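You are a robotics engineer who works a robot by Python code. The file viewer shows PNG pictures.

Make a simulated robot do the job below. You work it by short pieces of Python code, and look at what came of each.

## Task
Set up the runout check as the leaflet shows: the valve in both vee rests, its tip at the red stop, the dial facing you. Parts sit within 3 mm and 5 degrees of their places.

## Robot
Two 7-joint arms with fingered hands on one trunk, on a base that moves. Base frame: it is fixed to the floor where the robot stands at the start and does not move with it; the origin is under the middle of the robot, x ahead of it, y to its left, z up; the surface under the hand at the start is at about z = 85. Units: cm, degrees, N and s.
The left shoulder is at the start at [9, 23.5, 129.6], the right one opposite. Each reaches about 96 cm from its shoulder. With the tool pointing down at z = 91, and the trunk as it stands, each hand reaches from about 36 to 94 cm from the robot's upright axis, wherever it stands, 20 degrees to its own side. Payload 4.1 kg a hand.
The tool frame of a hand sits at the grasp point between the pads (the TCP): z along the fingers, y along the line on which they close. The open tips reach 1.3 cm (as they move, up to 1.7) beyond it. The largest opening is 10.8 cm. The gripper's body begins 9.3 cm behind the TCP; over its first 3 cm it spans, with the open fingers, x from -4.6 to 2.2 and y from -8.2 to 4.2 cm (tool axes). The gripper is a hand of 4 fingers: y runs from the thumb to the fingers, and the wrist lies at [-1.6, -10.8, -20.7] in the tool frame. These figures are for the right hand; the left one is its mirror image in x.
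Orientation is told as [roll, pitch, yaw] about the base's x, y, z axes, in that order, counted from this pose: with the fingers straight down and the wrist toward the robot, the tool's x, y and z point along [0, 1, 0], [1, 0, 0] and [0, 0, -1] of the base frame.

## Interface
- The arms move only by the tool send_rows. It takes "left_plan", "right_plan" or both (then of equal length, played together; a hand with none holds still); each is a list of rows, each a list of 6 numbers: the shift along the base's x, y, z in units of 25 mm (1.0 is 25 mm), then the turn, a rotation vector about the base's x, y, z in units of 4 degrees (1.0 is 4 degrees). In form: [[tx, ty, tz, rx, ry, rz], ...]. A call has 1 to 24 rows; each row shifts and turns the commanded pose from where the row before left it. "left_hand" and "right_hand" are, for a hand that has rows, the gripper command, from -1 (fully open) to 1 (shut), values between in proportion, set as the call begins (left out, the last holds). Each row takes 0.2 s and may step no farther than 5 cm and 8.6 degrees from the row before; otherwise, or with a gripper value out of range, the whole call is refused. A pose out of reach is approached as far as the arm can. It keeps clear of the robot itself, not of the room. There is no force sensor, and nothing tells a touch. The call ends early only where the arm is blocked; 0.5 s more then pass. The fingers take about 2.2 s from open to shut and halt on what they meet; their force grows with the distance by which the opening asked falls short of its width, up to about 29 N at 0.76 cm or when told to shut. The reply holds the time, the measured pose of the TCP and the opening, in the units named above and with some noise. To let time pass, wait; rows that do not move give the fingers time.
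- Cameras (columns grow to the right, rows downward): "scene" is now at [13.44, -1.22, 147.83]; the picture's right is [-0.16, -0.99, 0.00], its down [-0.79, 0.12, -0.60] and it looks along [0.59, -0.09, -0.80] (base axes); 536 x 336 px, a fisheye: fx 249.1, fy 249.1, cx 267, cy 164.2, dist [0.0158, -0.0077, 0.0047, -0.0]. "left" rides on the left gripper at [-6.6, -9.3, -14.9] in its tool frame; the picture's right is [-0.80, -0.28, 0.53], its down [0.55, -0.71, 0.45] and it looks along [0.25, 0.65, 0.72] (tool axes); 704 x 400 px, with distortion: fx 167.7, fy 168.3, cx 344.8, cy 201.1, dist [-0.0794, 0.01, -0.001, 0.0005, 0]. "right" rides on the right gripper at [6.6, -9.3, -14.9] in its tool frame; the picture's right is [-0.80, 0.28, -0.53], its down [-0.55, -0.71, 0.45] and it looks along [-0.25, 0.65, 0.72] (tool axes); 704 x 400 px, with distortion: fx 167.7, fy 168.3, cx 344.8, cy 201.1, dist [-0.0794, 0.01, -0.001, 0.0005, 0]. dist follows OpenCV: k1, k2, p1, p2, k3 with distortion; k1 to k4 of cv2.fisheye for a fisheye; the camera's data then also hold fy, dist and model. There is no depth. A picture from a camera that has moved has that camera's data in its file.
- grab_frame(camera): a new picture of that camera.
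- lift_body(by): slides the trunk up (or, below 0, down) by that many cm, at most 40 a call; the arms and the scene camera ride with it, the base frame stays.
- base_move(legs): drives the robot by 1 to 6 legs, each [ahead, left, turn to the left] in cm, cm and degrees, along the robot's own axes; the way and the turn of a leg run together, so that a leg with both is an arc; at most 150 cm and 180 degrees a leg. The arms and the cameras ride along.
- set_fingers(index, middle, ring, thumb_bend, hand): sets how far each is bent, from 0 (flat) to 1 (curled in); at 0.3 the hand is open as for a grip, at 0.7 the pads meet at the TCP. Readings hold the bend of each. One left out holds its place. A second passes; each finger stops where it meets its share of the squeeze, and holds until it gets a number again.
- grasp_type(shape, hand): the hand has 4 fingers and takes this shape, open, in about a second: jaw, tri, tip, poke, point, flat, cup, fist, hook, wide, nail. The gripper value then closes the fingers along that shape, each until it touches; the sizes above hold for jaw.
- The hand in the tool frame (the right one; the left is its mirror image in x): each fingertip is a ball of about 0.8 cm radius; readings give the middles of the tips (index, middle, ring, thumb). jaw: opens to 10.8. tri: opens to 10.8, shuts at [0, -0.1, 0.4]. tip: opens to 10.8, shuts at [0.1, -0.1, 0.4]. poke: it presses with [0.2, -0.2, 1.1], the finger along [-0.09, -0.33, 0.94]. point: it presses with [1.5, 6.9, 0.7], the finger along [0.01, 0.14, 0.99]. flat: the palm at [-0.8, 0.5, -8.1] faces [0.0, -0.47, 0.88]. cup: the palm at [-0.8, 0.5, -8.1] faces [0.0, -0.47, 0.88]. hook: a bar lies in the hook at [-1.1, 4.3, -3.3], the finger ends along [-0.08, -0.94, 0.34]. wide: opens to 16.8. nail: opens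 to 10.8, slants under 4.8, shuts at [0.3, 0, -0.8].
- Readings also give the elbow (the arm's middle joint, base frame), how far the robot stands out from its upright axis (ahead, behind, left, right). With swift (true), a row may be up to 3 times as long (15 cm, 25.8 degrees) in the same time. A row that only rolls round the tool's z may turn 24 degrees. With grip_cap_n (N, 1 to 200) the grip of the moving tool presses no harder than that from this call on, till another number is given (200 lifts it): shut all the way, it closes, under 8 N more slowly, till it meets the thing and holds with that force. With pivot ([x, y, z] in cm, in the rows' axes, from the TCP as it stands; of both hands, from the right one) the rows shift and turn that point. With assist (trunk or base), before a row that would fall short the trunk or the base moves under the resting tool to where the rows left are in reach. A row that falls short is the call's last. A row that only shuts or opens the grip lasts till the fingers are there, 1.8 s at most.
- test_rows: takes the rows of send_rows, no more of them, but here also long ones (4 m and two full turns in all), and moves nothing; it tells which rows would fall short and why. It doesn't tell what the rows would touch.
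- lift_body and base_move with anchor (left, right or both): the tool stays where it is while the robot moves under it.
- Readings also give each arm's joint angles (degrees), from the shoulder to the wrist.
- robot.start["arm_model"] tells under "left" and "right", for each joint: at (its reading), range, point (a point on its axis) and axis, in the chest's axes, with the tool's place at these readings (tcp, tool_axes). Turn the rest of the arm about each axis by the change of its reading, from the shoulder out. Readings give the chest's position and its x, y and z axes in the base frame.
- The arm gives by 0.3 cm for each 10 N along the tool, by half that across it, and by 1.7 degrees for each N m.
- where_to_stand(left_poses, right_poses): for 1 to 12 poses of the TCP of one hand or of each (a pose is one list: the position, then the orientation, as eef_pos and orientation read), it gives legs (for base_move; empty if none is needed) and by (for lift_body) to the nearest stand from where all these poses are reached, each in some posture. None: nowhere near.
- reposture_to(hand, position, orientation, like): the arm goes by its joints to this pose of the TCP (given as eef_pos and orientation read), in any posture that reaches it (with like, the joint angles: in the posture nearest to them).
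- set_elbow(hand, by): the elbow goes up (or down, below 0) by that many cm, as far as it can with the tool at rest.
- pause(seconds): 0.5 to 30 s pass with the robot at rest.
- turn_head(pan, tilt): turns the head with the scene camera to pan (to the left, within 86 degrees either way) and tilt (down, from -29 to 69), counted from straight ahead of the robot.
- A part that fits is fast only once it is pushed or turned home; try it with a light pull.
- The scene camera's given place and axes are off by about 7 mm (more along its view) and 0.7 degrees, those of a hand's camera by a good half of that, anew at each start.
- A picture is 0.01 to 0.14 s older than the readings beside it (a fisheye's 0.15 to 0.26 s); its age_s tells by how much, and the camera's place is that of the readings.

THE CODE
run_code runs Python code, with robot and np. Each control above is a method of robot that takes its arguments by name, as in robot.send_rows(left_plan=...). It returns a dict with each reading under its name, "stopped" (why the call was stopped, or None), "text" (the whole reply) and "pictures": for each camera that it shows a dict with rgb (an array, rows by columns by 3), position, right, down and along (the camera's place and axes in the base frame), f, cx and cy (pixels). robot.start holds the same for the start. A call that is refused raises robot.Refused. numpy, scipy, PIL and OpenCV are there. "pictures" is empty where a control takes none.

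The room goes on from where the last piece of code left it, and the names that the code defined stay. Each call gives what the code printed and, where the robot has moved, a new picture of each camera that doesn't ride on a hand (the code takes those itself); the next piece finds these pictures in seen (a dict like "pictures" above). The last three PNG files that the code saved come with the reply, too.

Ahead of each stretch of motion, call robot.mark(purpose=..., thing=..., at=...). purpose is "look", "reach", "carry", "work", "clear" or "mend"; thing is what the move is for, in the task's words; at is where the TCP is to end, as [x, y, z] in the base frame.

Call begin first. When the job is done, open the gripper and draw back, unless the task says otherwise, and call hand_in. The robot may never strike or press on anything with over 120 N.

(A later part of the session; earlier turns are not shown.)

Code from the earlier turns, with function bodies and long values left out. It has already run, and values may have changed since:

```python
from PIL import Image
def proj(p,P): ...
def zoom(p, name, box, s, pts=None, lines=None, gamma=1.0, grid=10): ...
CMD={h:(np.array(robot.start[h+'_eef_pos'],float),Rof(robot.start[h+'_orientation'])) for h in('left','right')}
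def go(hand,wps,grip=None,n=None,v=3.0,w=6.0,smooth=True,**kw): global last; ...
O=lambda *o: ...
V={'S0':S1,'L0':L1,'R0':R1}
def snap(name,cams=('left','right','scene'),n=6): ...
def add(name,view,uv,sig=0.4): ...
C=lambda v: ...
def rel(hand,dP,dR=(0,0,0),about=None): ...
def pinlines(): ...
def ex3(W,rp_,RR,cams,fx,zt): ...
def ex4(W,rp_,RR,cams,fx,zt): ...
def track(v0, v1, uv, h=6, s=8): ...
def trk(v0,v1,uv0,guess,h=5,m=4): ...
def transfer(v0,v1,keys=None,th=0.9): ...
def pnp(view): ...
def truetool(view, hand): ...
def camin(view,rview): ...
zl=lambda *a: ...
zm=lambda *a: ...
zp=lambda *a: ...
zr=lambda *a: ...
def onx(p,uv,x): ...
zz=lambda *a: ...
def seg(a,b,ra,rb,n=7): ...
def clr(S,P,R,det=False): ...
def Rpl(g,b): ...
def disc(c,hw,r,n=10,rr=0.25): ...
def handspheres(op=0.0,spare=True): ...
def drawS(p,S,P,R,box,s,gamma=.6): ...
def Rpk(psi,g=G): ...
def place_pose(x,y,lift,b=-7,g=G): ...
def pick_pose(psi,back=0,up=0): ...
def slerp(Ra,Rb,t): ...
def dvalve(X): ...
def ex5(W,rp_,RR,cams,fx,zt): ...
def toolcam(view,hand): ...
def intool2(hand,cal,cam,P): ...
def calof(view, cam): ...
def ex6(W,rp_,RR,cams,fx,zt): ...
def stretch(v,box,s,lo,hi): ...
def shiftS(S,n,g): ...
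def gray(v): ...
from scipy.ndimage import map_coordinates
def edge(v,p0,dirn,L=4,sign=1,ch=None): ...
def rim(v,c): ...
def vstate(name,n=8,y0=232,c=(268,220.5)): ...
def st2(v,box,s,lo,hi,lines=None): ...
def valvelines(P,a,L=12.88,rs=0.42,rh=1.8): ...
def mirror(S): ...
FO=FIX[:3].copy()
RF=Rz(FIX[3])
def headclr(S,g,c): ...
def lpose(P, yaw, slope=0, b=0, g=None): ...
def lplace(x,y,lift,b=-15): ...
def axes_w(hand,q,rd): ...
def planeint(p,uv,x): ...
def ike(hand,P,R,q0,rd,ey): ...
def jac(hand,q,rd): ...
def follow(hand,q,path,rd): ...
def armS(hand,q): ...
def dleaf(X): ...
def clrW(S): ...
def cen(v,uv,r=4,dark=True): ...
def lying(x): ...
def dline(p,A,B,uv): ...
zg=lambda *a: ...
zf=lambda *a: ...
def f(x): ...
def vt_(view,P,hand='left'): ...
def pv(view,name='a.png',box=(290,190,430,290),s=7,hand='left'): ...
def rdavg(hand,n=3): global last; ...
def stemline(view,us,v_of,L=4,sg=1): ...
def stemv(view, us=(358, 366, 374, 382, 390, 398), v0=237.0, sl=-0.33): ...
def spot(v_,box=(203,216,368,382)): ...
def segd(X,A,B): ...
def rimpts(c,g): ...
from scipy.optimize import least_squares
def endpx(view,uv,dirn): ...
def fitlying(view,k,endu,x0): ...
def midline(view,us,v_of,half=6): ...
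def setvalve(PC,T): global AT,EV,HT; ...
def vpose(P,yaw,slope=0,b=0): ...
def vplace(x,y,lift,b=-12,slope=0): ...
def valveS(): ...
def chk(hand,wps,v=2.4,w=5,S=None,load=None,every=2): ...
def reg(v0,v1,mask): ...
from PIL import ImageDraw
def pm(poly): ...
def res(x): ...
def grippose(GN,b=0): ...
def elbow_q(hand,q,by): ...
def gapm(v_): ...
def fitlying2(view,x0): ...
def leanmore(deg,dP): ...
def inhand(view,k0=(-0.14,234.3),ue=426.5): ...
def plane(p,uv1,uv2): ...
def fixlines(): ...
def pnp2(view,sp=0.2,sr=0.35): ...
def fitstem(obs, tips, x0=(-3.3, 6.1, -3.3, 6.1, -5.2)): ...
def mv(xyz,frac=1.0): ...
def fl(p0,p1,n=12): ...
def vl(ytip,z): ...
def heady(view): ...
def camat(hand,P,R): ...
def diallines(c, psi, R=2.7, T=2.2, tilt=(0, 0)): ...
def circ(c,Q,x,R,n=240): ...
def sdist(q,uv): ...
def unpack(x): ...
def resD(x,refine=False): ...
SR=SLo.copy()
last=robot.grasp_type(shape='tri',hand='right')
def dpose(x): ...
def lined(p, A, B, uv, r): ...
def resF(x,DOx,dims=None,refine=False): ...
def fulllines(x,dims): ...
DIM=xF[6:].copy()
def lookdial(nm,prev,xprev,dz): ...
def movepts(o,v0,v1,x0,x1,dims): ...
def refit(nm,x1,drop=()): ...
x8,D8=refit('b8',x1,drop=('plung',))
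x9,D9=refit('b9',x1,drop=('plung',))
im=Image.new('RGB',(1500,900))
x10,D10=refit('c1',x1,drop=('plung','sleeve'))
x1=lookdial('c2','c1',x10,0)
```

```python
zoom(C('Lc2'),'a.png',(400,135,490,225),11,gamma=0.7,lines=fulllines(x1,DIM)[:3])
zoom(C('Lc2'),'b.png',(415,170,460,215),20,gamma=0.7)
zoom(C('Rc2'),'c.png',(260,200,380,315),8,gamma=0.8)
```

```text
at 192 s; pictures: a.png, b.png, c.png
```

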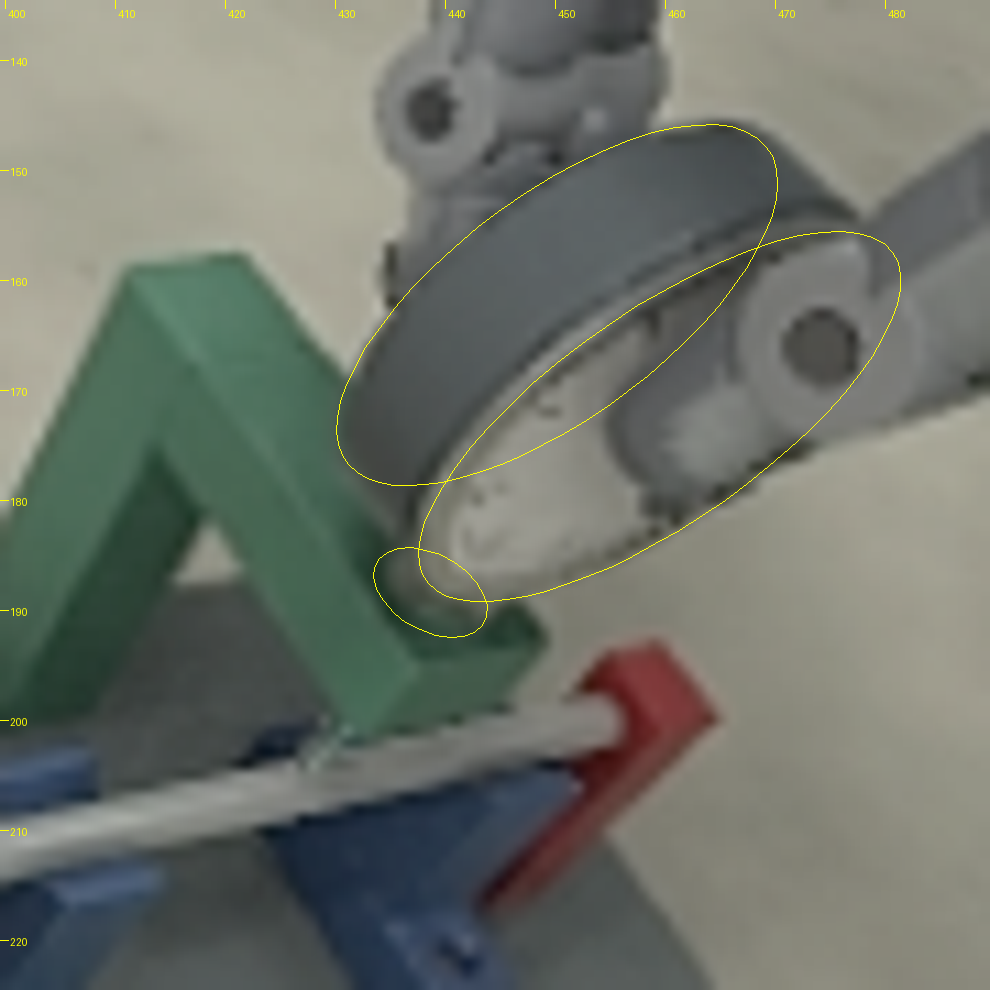

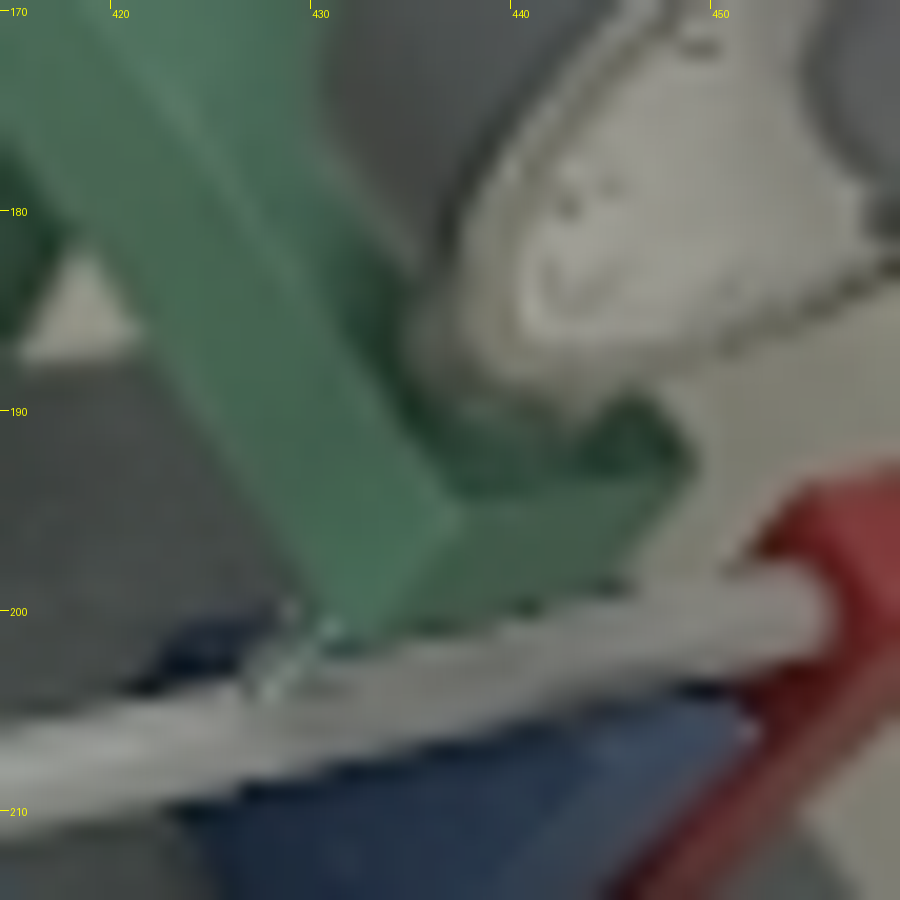

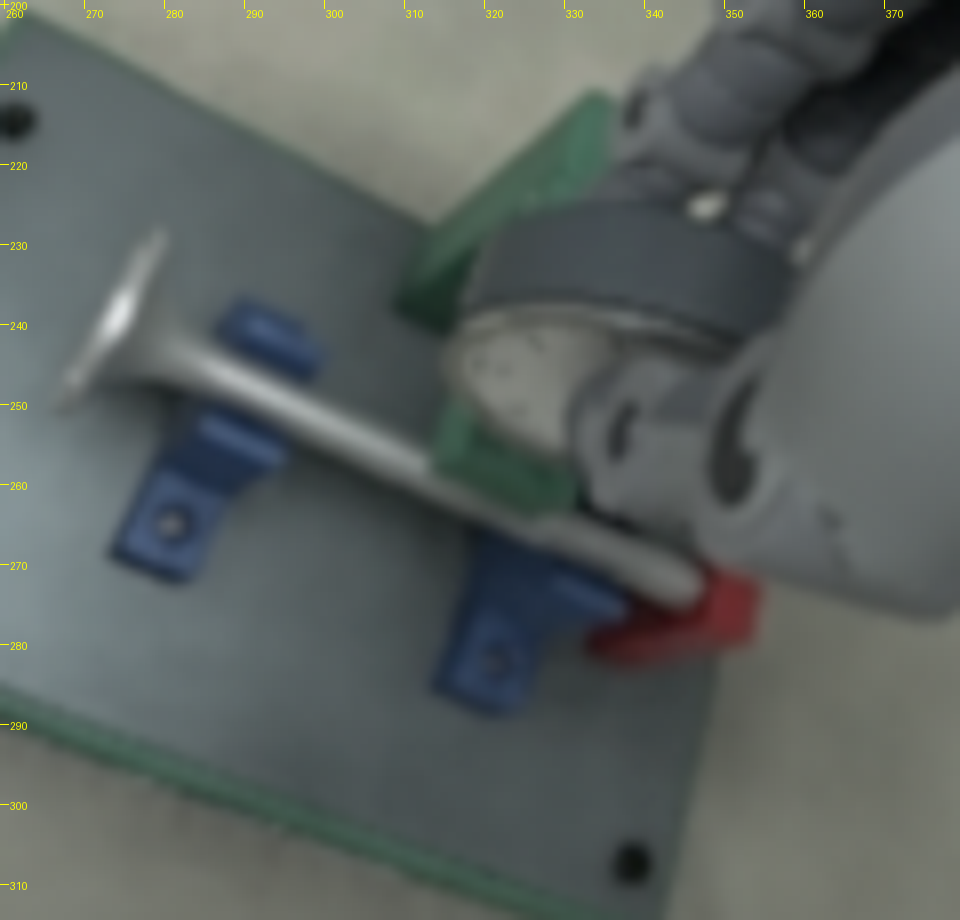

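```python
robot.mark(purpose='work',thing='dial pressed home in the arm',at=list(np.round(CMD['right'][0]+[0,0,-0.2],1)))
go('right',[rel('right',[0,0,-0.22])],n=3)
x1b=lookdial('c3','c2',x1,0)
mD=pm([(440,160),(455,146),(468,144),(462,160),(452,172),(452,184),(441,187),(436,178)])
mF=pm([(409,156),(424,155),(424,166),(409,166)])
mTh=pm([(467,157),(482,157),(482,175),(467,175)])
for a_,b_ in(('Lc1','Lc2'),('Lc2','Lc3')): print(a_,b_,'dial',reg(a_,b_,mD),'fix',reg(a_,b_,mF),'thumb',reg(a_,b_,mTh))
print(proj(C('Lc3'),np.array([FO+[0,0,12.7],FO+[0,0,12.6]])))
zoom(C('Lc3'),'b.png',(415,170,460,215),20,gamma=0.7)
```

```text
right t 193.6 pos [44.26, 8.72, 101.35] [0.8, -0.1, -2.9] cmd [ 44.433   8.372 100.885] [ 0.836 -0.09  -2.714] open 1.24 tips [[1.07, 1.0, 0.38], [-0.89, 1.18, 0.37], [-2.73, -0.4, -7.1], [-0.06, -1.75, 0.19]] q [21.8, 0.5, -65.2, 111.3, -16.8, -106.9, 69.0] elb [22.28, -20.42, 106.1] chest [0.32, 0.21, 141.21] [-0.38, -0.22, 0.2]
left shift [-0.125 -0.094]
Lc3 8 [ 0.242 -0.015  0.118  0.048  0.098 -0.059] rms 0.38 {'screwNR': [-0.1, -0.1], 'redFR': [-0.1, 0.1], 'redNR': [0.0, 0.0], 'armFR': [0.3, 0.2], 'armFL': [-0.2, 0.2], 'pinNLt': [0.4, -0.1], 'pinNRt': [0.3, -0.0], 'screwNL': [0.0, -0.0]}
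Rc3 4 [ 0.045  0.096  0.188  0.127 -0.021 -0.011] rms 0.54 {'screwFL': [-0.1, -0.2], 'screwNR': [-0.2, 0.1], 'pinNLt': [0.6, -0.7], 'screwNL': [0.2, 0.2]}
by right cam [-0.1    0.074 12.717 -0.223 -0.165  0.66 ] [array([0.001, 0.053, 7.008]), array([0.006, 0.046, 5.092])]
Lc1 Lc2 dial (array([-5.602,  5.307]), np.float32(0.8)) fix (array([-0.25, -0.09]), np.float32(0.06)) thumb (array([-2.531,  4.398]), np.float32(0.84))
Lc2 Lc3 dial (array([0.516, 0.338]), np.float32(0.14)) fix (array([0.097, 0.007]), np.float32(0.04)) thumb (array([0.457, 0.66 ]), np.float32(0.24))
[[454.576 168.578]
 [454.124 169.174]]
at 194 s; pictures: scene, b.png
```

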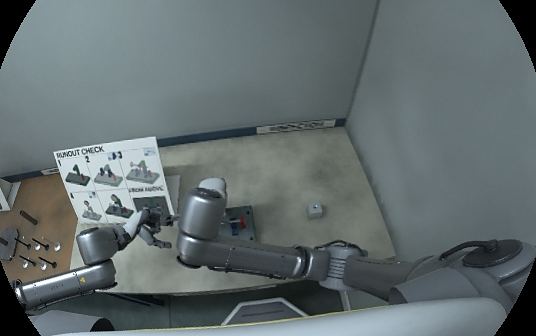

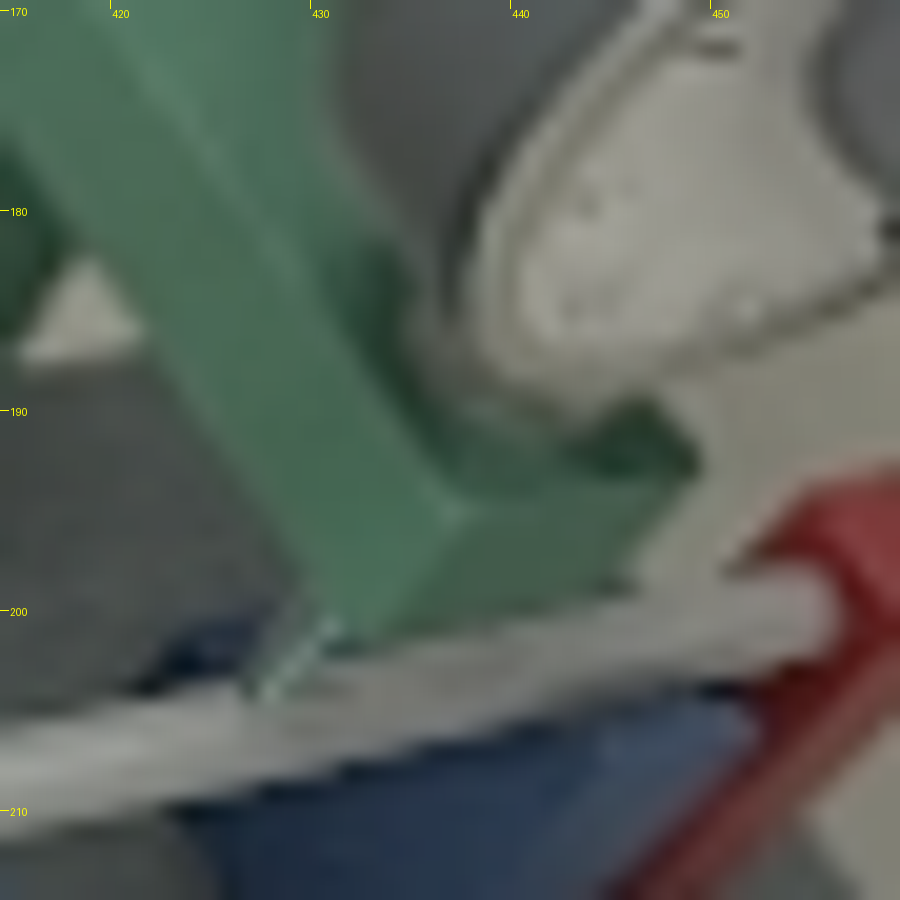

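```python
robot.mark(purpose='clear',thing='dial',at=[44.4,-14,108])
go('right',[rel('right',[0,0,0.3])],grip=0.0,n=3)
snap('c4',('left','right'),10)
for k_ in ('position','right','down','along'): V['Lc4'][k_]=V['Lb3'][k_]
transfer('Lb7','Lc4',['screwNR','screwNL','redNR','redFR','pinNLt','pinNRt','armFL','armFR'],0.85);pnp2('Lc4')
transfer('Rc3','Rc4',['screwNR','screwNL','screwFL','screwFR','pinNLt','pinNRt'],0.85);pnp2('Rc4',0.25,0.4)
xs=np.r_[-0.085,0,12.73,0,0,0]
zoom(C('Lc4'),'a.png',(400,125,500,225),10,gamma=0.7,lines=fulllines(xs,DIM)[:2])
zoom(C('Rc4'),'b.png',(290,200,380,290),11,gamma=0.8,lines=fulllines(xs,DIM)[:2])
```

```text
right t 195.7 pos [44.27, 8.69, 101.28] [0.7, 0.0, -2.9] cmd [ 44.433   8.372 101.185] [ 0.836 -0.09  -2.714] open 5.39 tips [[0.98, 3.39, 0.34], [-0.99, 3.43, 0.34], [-2.74, -0.8, -5.93], [-0.28, -3.6, 0.36]] q [21.8, 0.5, -65.3, 111.3, -16.8, -107.0, 69.0] elb [22.44, -20.32, 105.93] chest [0.3, 0.21, 141.2] [-0.38, -0.22, 0.2]
screwNR [-1.1  0.5] 1.0; screwNL [-1.8  0.5] 0.99; redNR [-1.2  0.4] 0.98; redFR [-1.2  0.4] 0.98; pinNLt [-1.5  0.4] 0.94; pinNRt [-1.4  0.5] 0.94; armFL [-1.5  0.2] 1.0; armFR [-1.4  0.2] 1.0; 
Lc4 8 [ 0.239 -0.02   0.1    0.043  0.078 -0.073] rms 0.37 {'screwNR': [-0.1, -0.0], 'redFR': [-0.1, 0.1], 'redNR': [-0.0, -0.1], 'armFR': [0.4, 0.2], 'armFL': [-0.3, 0.1], 'pinNLt': [0.4, -0.1], 'pinNRt': [0.3, -0.0], 'screwNL': [0.0, -0.0]}
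screwNR [-0.1  0.4] 0.99; screwNL [-0.6  0.1] 1.0; screwFL [-0.4 -0.1] 0.99; pinNLt [-0.5  0.1] 0.96; 
Rc4 4 [ 0.031  0.07   0.118  0.093 -0.037  0.003] rms 0.48 {'screwFL': [-0.2, -0.2], 'screwNR': [-0.1, 0.1], 'pinNLt': [0.7, -0.7], 'screwNL': [0.2, 0.2]}
at 196 s; pictures: scene, a.png, b.png
```

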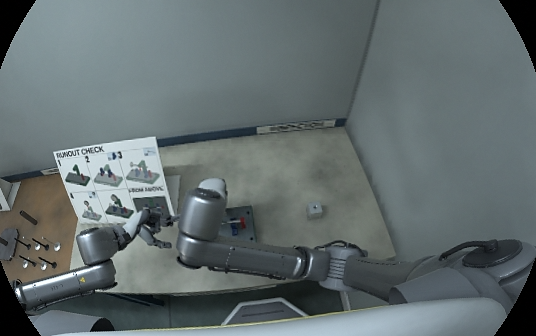

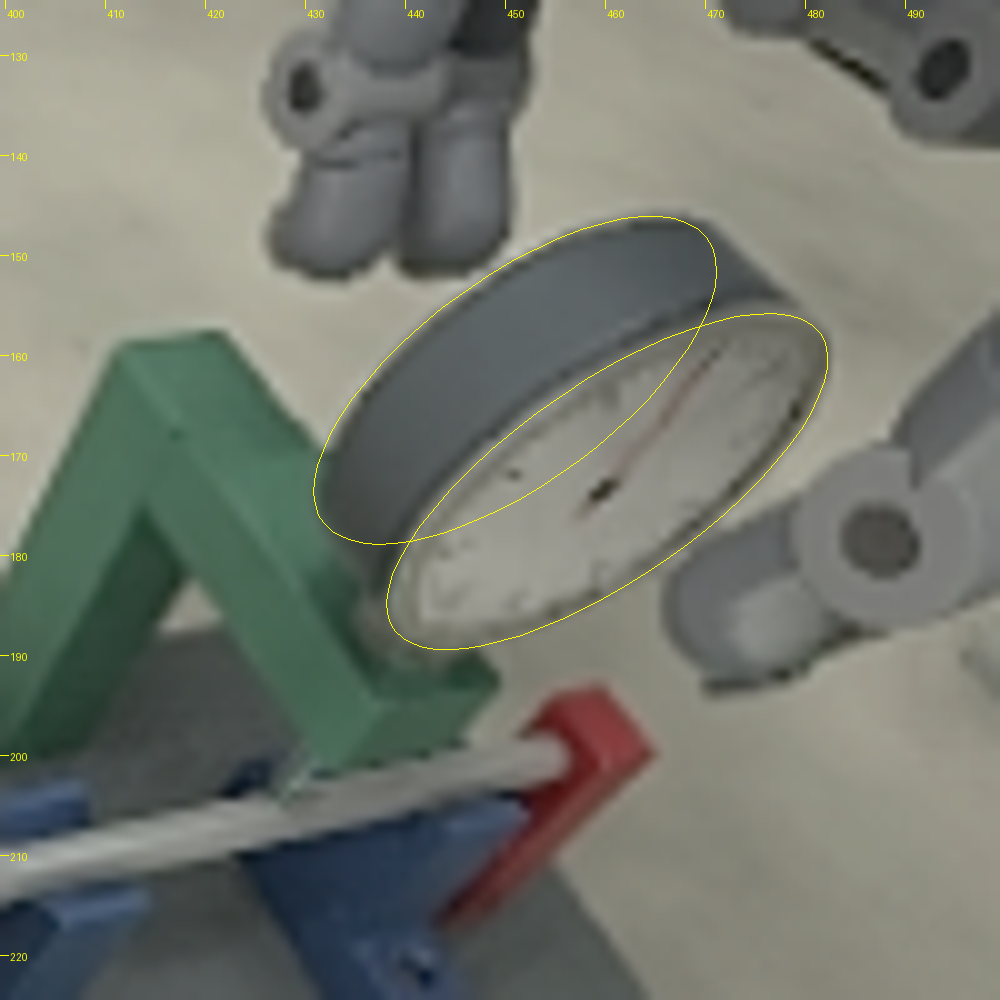

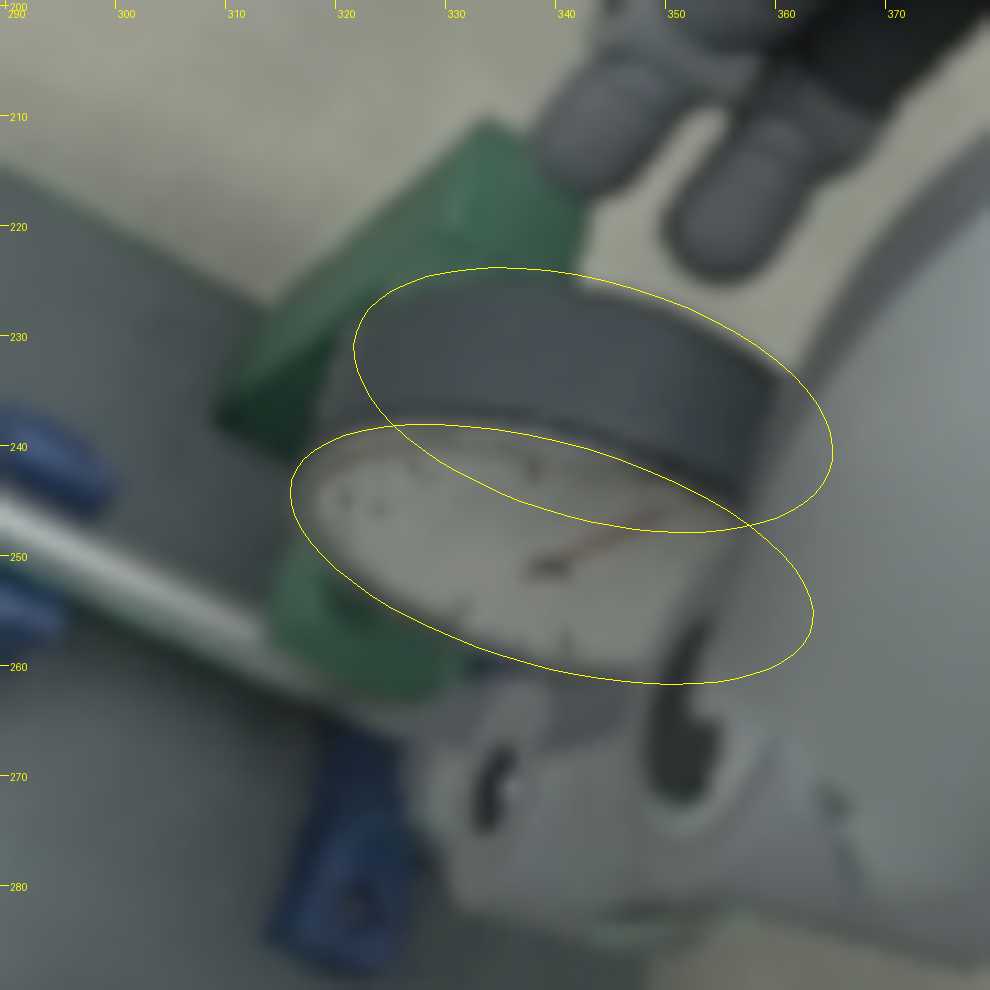

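```python
def fitface(v_,x0):
    # dark ring of the bezel, all round, plus the back outline
    p=C(v_);g=gray(v_);x=np.array(x0,float)
    for it in range(3):
        c,Q=dpose(np.r_[x[:3],0,x[4],x[3]]);q=proj(p,circ(c,Q,-DIM[1]/2,x[5],41))[:-1];pts=[]
        for uv in q:
            d,n=sdist(proj(p,circ(c,Q,-DIM[1]/2,x[5])),uv);t=np.arange(-1.5,1.51,.05);pr=map_coordinates(g,[uv[1]+t*n[1],uv[0]+t*n[0]],order=3);i=pr.argmin()
            if 2<i<len(t)-3 and min(pr[:i].max(),pr[i:].max())-pr[i]>6: pts.append(uv+n*t[i])
        def res(y):
            c,Q=dpose(np.r_[y[:3],0,y[4],y[3]]);qq=proj(p,circ(c,Q,-DIM[1]/2,y[5]));return np.r_[[sdist(qq,u)[0]/0.25 for u in pts],(y[:3]-x0[:3])/0.15,y[4]/1.5]
        o=least_squares(res,x,loss='soft_l1');x=o.x
    print(v_,len(pts),x,'sd',np.sqrt(np.diag(np.linalg.inv(o.jac.T@o.jac))));return x,np.array(pts)
xf,pts=fitface('Lc4',np.array([-0.085,0,12.73,0,0,2.58]))
P,R=CMD['right']
w=[(P+[0.1,-2,1.6],R),(P+[0.3,-9,3.2],R),(np.array([44.5,-14,104.5]),O(0,0,0))]
chk('right',w,S=SR,every=2,v=3)
```

```text
Lc4 20 [-0.166 -0.128 12.832  4.533  0.308  2.518] sd [0.091 0.172 0.121 1.122 0.843 0.086]
[ 44.5   7.3 102.2] [ 1. -0. -3.] [  22.    1.  -64.  114.  -16. -109.   67.] [ 23. -21. 106.] load None hand (4.9, 18.9) arm (14.5, 31.8)
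[ 44.7   3.2 103.8] [ 1. -0. -3.] [  21.    5.  -62.  121.  -15. -111.   65.] [ 23. -24. 105.] load None hand (7.5, 22.7) arm (14.3, 34.7)
[ 44.7  -2.4 104.4] [ 1. -0. -2.] [  19.   12.  -58.  128.  -13. -111.   61.] [ 22. -28. 105.] load None hand (11.2, 27.7) arm (14.3, 37.9)
[ 44.7  -8.  104.5] [ 0. -0. -1.] [  16.   19.  -54.  134.   -9. -109.   58.] [ 20. -33. 106.] load None hand (13.8, 32.7) arm (15.0, 41.2)
[ 44.6 -12.5 104.5] [ 0. -0. -0.] [  13.   25.  -49.  138.   -5. -106.   56.] [ 18. -38. 106.] load None hand (17.0, 36.9) arm (16.2, 44.2)
[ 44.5 -14.  104.5] [-0.  0.  0.] [  12.   27.  -48.  139.   -4. -104.   55.] [ 18. -39. 107.] load None hand (18.2, 38.3) arm (16.8, 45.3)
10
at 196 s; pictures: none, as the robot has not moved
```

```python
def samplepts(v_,x,spec):
    c,Q=dpose(x);p=C(v_);R,T,b,Rb=DIM[:4];out={}
    for k_,(xx,rr,sign) in dict(back=(T/2,R,1),mid=(-T/2+b,Rb,-1),front=(-T/2,Rb,1)).items():
        if k_ not in spec: continue
        q=proj(p,circ(c,Q,xx,rr,361));out[k_]=[]
        for a in spec[k_]:
            uv=q[a%360];d,n=sdist(q,uv);e=edge(v_,uv,n,L=1.8,sign=sign if k_!='back' or True else 1)
            if np.all(np.isfinite(e)): out[k_].append(e)
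    return out
# angles on the circle: 0 = left side (+y), 90 = top
c,Q=dpose(xs)
for v_ in('Lc4','Rc4'): print(v_,[(a,proj(C(v_),circ(c,Q,-DIM[1]/2,2.77,361)[a])[0].round().tolist()) for a in range(0,360,30)])
DL=samplepts('Lc4',xs,dict(back=range(0,115,8),mid=range(-30,110,10),front=[135,145,155,165,175,185,195,205,215,225,235,245]))
DR=samplepts('Rc4',xs,dict(back=range(100,135,6),mid=range(20,125,8)))
DR['back']+=[edge('Rc4',uv,n,L=1.8,sign=1,ch=1) for uv,n in (((325,226.6),(-.5,-.85)),((329,225.3),(-.2,-1)),((333,224.9),(0,-1)),((337,225.1),(0.1,-1)))]
for nm,D in (('both',{'Lc4':DL,'Rc4':DR}),('left',{'Lc4':DL}),('right',{'Rc4':DR})):
    f=lambda y:np.r_[resF(np.r_[y[:3],0,y[4],y[3]],D,DIM),(y[:3]-xs[:3])/0.3,y[4]/1.0]
    o=least_squares(f,np.r_[xs[:3],0,0],loss='soft_l1');print(nm,o.x,'sd',np.sqrt(np.diag(np.linalg.inv(o.jac.T@o.jac))),np.sqrt((o.fun**2).mean()).round(2))
    if nm=='both': xb=np.r_[o.x[:3],0,o.x[4],o.x[3]]
def dots(im,pts,box,s):
    d=ImageDraw.Draw(im)
    for q in pts: X=(q[0]-box[0]+.5)*s;Y=(q[1]-box[1]+.5)*s;d.ellipse([X-3,Y-3,X+3,Y+3],fill=(255,0,255))
    return im
b=(425,140,490,195);dots(zoom(C('Lc4'),None,b,16,gamma=0.8,lines=fulllines(xb,DIM)[:2]),sum(DL.values(),[]),b,16).save('a.png')
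b=(308,215,368,268);dots(zoom(C('Rc4'),None,b,16,gamma=0.8,lines=fulllines(xb,DIM)[:2]),sum(DR.values(),[]),b,16).save('b.png')
```

```text
Lc4 [(0, [442.0, 177.0]), (30, [451.0, 168.0]), (60, [463.0, 160.0]), (90, [475.0, 156.0]), (120, [481.0, 158.0]), (150, [482.0, 164.0]), (180, [476.0, 172.0]), (210, [467.0, 180.0]), (240, [457.0, 186.0]), (270, [447.0, 189.0]), (300, [441.0, 189.0]), (330, [438.0, 185.0])]
Rc4 [(0, [318.0, 240.0]), (30, [327.0, 238.0]), (60, [340.0, 240.0]), (90, [353.0, 244.0]), (120, [361.0, 251.0]), (150, [363.0, 257.0]), (180, [359.0, 261.0]), (210, [350.0, 262.0]), (240, [339.0, 260.0]), (270, [328.0, 256.0]), (300, [320.0, 251.0]), (330, [316.0, 245.0])]
both [-0.197  0.144 12.835  1.792 -0.378] sd [0.039 0.065 0.046 0.397 0.407] 0.92
left [-0.145  0.064 12.804  1.524 -0.057] sd [0.087 0.15  0.083 0.523 0.438] 0.42
right [-0.181 -0.017 12.736  0.106 -0.181] sd [0.148 0.09  0.192 1.503 0.873] 1.14
at 196 s; pictures: a.png, b.png
```

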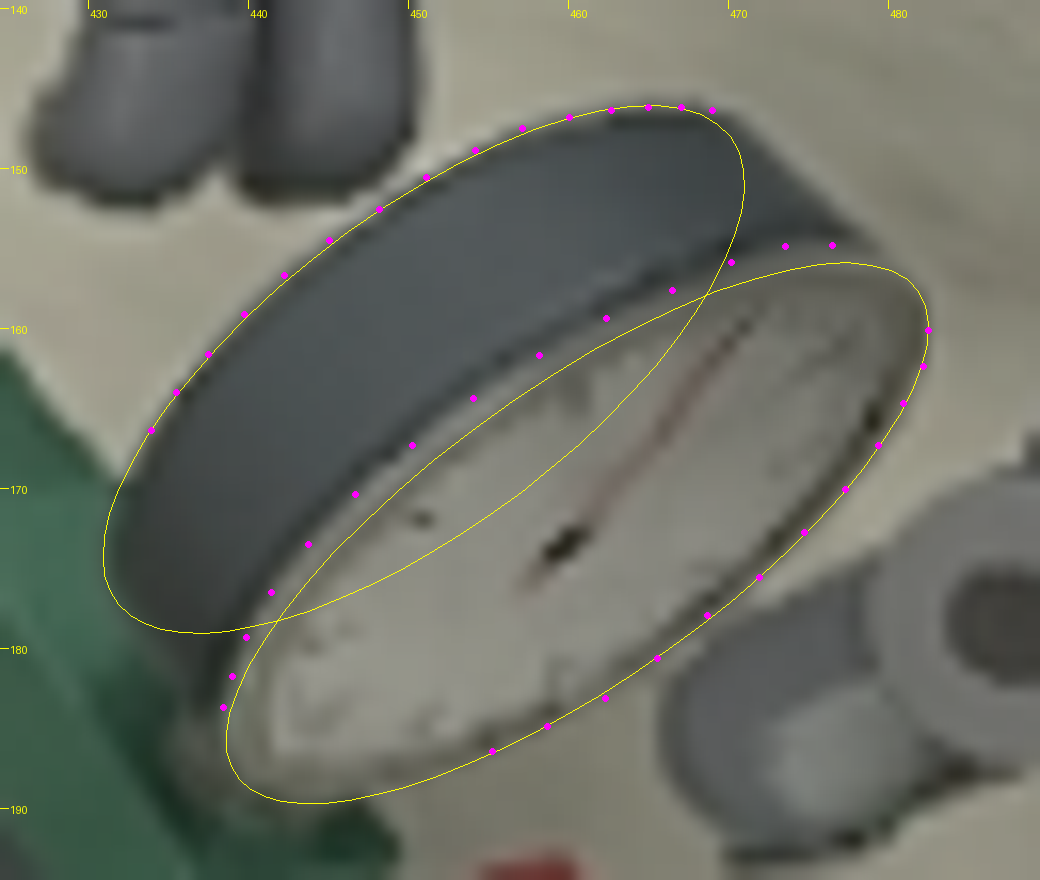

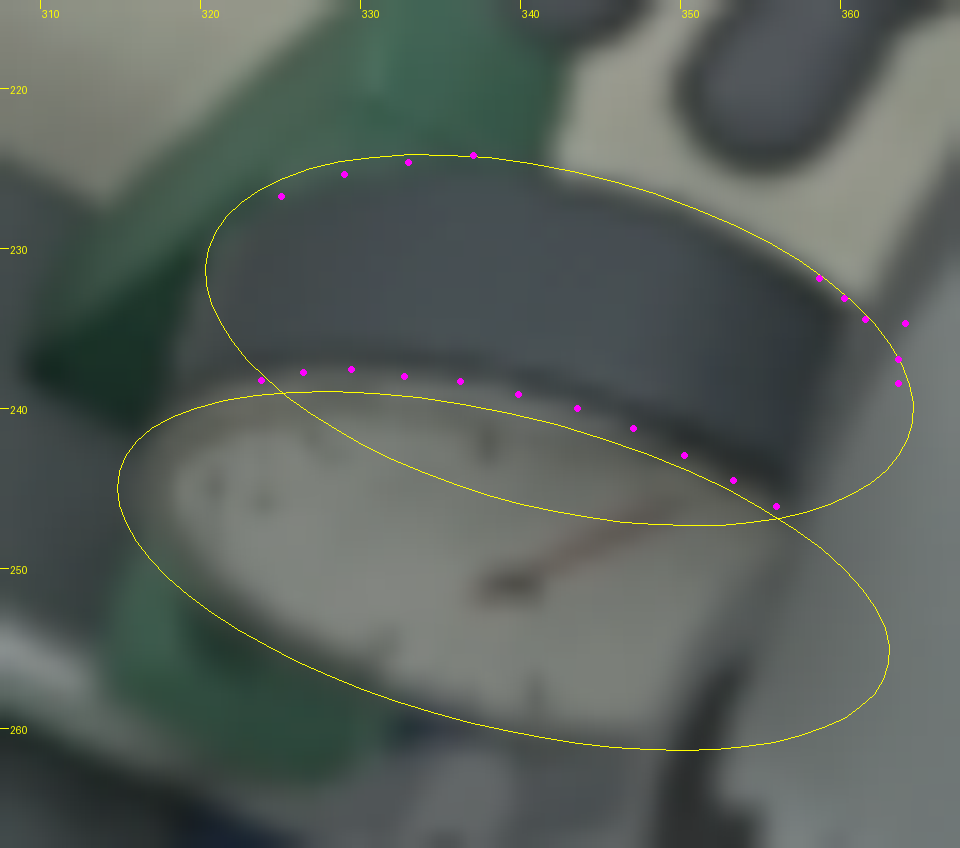

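```python
P,R=CMD['right']
w=[(P+[0.1,-1.5,1.8],R),(P+[0.3,-8,3.2],R),(np.array([44.5,-11.5,104.5]),O(0,0,0))]
robot.mark(purpose='clear',thing='dial',at=[44.5,-11.5,104.5])
go('right',w,grip=-1.0,n=9)
print(last['stands out'])
snap('c5',n=12)
for k_ in ('position','right','down','along'): V['Lc5'][k_]=V['Lb3'][k_]
transfer('Lc4','Lc5',['screwNR','screwNL','redNR','redFR','pinNLt','pinNRt','armFL','armFR'],0.85);pnp2('Lc5')
zoom(C('Lc5'),'a.png',(360,130,520,270),7,gamma=0.8)
Image.fromarray(V['Sc5']['rgb']).crop((40,120,360,290)).resize((1280,680),Image.BICUBIC).save('b.png')
q=proj(C('Rc5'),FO+[0,0,7])[0].astype(int);print(q)
zoom(C('Rc5'),'c.png',(max(q[0]-110,0),q[1]-80,q[0]+90,q[1]+80),6,gamma=0.8,grid=20)
```

```text
right t 197.9 pos [44.23, -11.2, 104.74] [0.1, -0.4, 0.0] cmd [ 44.5 -11.5 104.5] [-0.  0.  0.] open 10.35 tips [[0.88, 6.1, 0.45], [-0.86, 6.17, 0.38], [-2.74, -0.8, -5.93], [-0.67, -6.08, 0.27]] q [13.3, 23.8, -51.0, 137.6, -6.7, -105.7, 56.5] elb [18.29, -36.7, 106.53] chest [0.28, 0.12, 141.2] [-0.38, -0.22, 0.2]
[52.4, 28.9, 67.1, 44.6]
screwNR [-1.5  0.5] 0.98; screwNL [-2.   0.5] 0.99; redNR [-1.6  0.4] 0.99; redFR [-1.6  0.2] 0.99; pinNLt [-2.   0.4] 0.94; pinNRt [-1.6  0.2] 0.85; armFL [-1.8  0.2] 0.98; armFR [-1.6  0.1] 0.99; 
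Lc5 7 [ 0.264 -0.017  0.088  0.053  0.116 -0.065] rms 0.42 {'screwNR': [-0.1, -0.1], 'redFR': [-0.0, 0.2], 'redNR': [0.1, -0.1], 'armFR': [0.3, 0.3], 'armFL': [-0.2, 0.1], 'pinNLt': [0.6, -0.0], 'screwNL': [0.0, -0.0]}
[189 187]
at 198 s; pictures: scene, a.png, b.png, c.png
```

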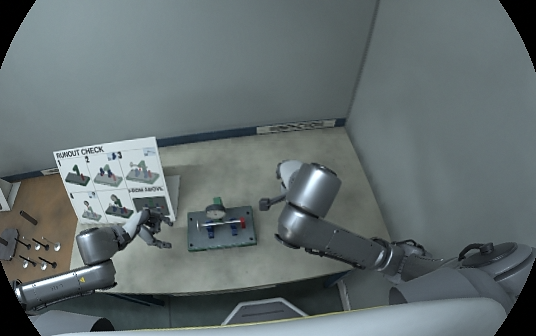

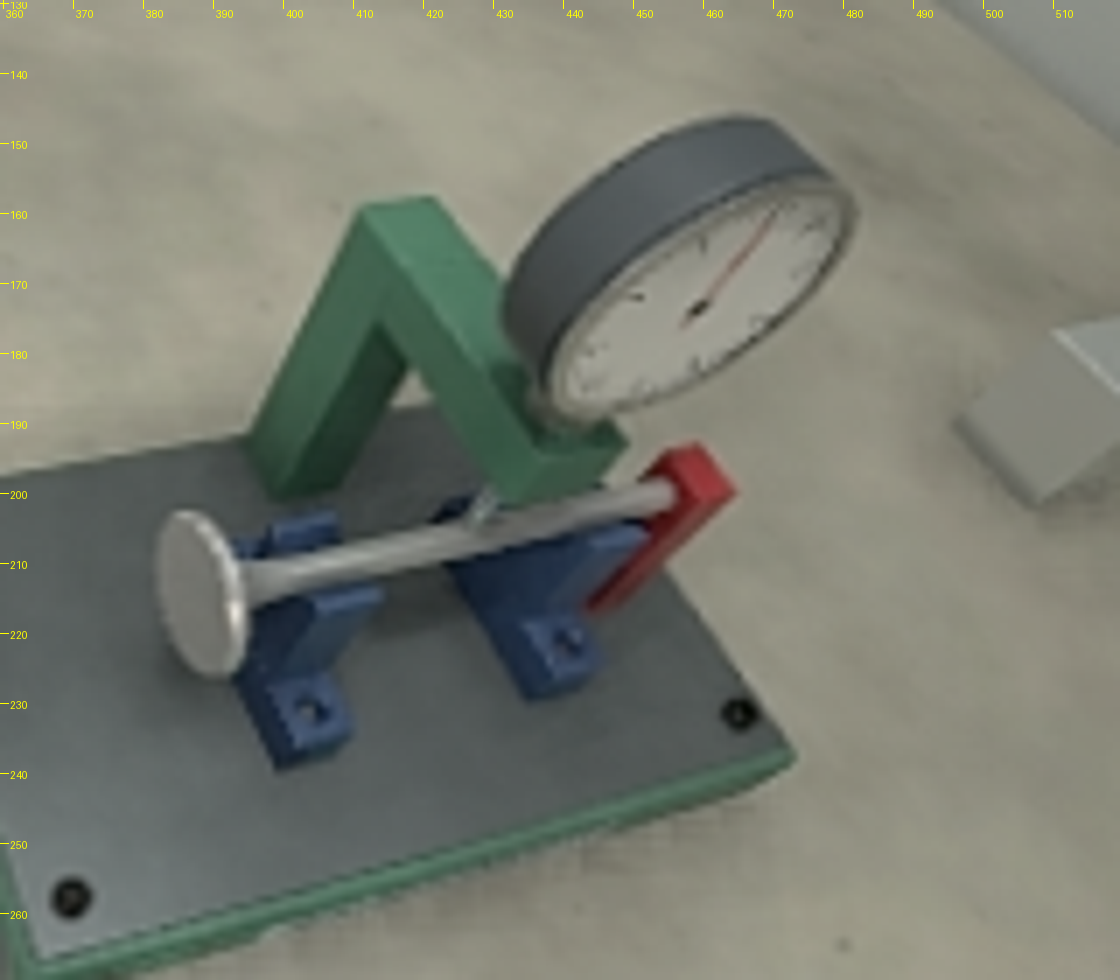

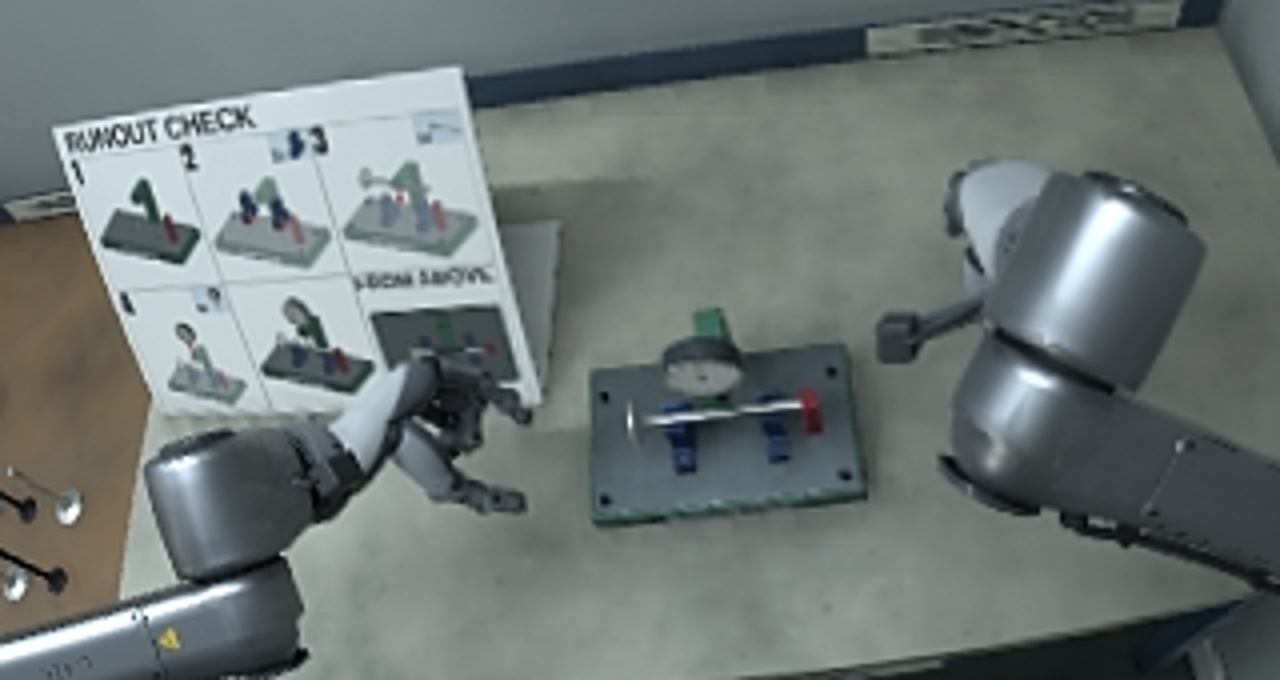

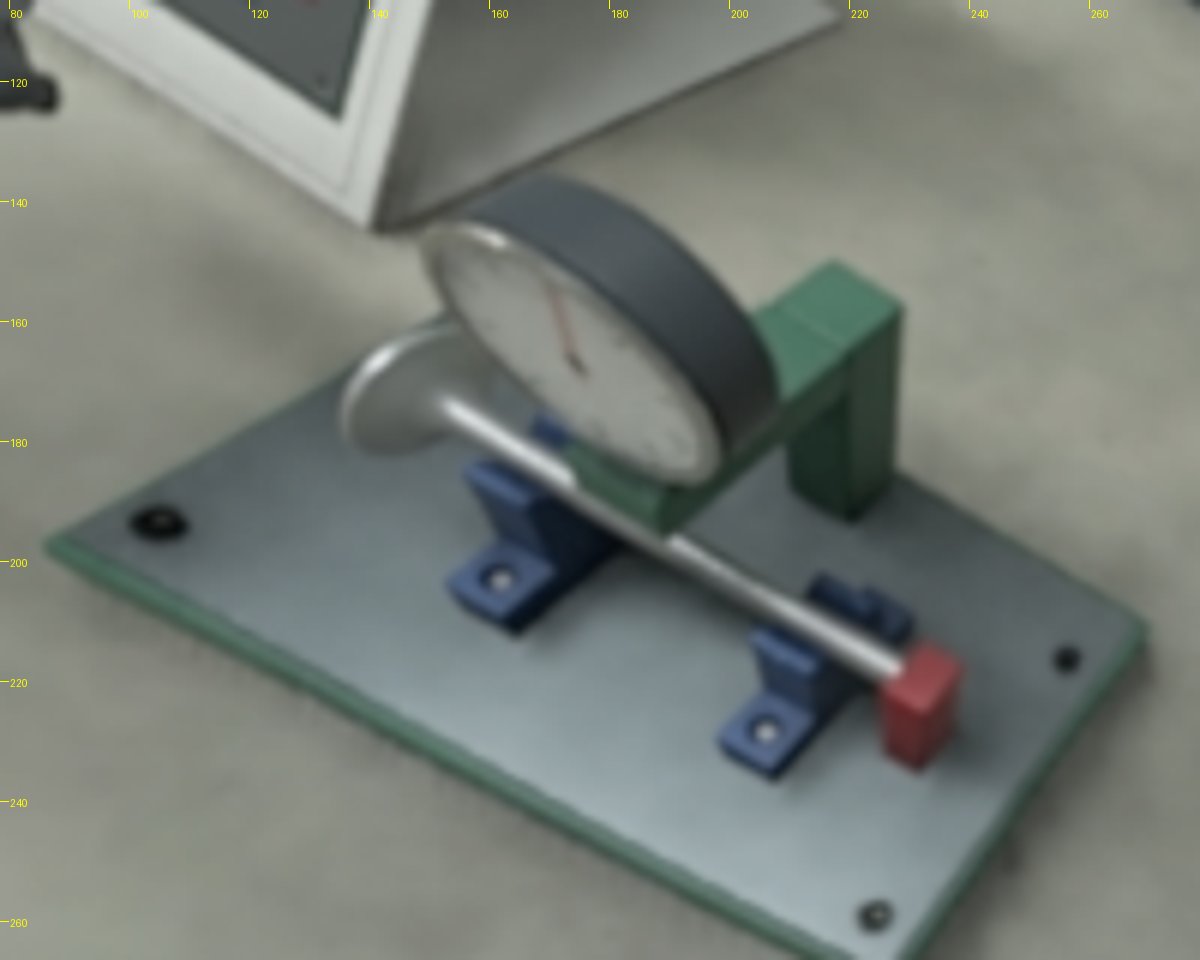

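```python
v_='Rc5'
for k_,uv,r in(('screwNR',(224.2,259),4),('screwFR',(256.2,216.3),4),('screwNL',(104.8,193.6),6)): add(k_,v_,cen(v_,uv,r),0.3)
for k_,uv in dict(armFL=(217.5,149.5),armFR=(229.2,157.6),pinNLt=(162,203),pinNRt=(206.2,228.4),redNR=(231.5,224.8),redNL=(225,221.5)).items(): add(k_,v_,uv,0.7)
pnp2(v_,0.25,0.4)
DL=samplepts('Lc5',xb,dict(back=range(0,115,8),mid=range(-30,110,10),front=range(135,250,10)))
DR=samplepts('Rc5',xb,dict(back=range(75,135,7),mid=range(80,200,10),front=[40,30,20,10,0,-10]))
for nm,D in (('both',{'Lc5':DL,'Rc5':DR}),('left',{'Lc5':DL}),('right',{'Rc5':DR})):
    f=lambda y:np.r_[resF(np.r_[y[:3],y[5],y[4],y[3]],D,DIM),(y[:3]-xs[:3])/0.3,y[4]/2.0,y[5]/0.01]
    o=least_squares(f,np.r_[xs[:3],0,0,0],loss='soft_l1');print(nm,o.x[:5],'sd',np.sqrt(np.diag(np.linalg.inv(o.jac.T@o.jac)))[:5])
    if nm=='both': xb=np.r_[o.x[:3],0,o.x[4],o.x[3]]
mV=pm([(380,200),(398,200),(398,228),(380,228)]);mS=pm([(362,250),(378,250),(378,266),(362,266)])
print('valve head',reg('Lb3','Lc5',mV),'screw',reg('Lb3','Lc5',mS))
im=Image.new('RGB',(1500,800))
im.paste(zoom(C('Rc5'),None,(130,128,245,240),7,gamma=0.8,lines=fulllines(xs,DIM)[:2]+vl(-6.1,4.55)),(0,0))
im.paste(zoom(C('Sc5'),None,(192,195,252,240),11,gamma=0.8),(820,0));im.save('a.png')
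```

```text
Rc5 9 [ 0.069 -0.107 -0.01   0.171 -0.043  0.048] rms 0.6 {'screwFR': [0.0, 0.0], 'screwNR': [-0.2, -0.1], 'redNR': [1.2, 0.6], 'redNL': [0.7, -0.1], 'armFR': [0.4, 0.1], 'armFL': [-0.6, -0.1], 'pinNLt': [-0.5, -0.6], 'pinNRt': [-0.1, -0.4], 'screwNL': [0.0, 0.1]}
both [-0.128  0.049 12.806  1.404  0.267] sd [0.01  0.015 0.02  0.239 0.375]
left [-0.148  0.079 12.806  1.44   0.2  ] sd [0.087 0.151 0.083 0.529 0.474]
right [-0.096  0.076 12.877  1.41  -1.209] sd [0.099 0.144 0.16  0.596 1.019]
valve head (array([-0.307,  0.236]), np.float32(0.1)) screw (array([-0.21 ,  0.066]), np.float32(0.1))
at 198 s; pictures: a.png
```

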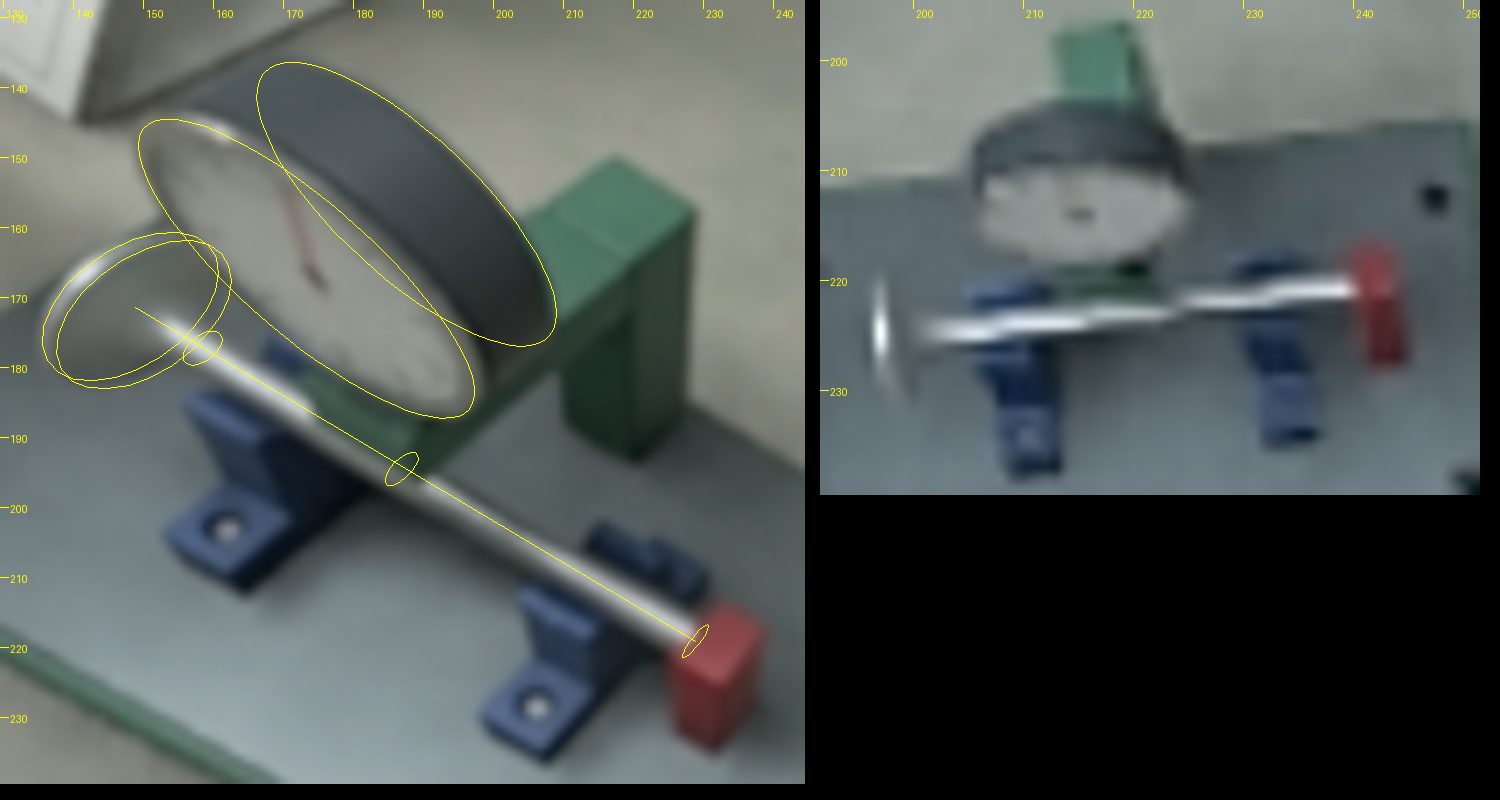

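Request:
hand_in()

```text
Handed in.
```

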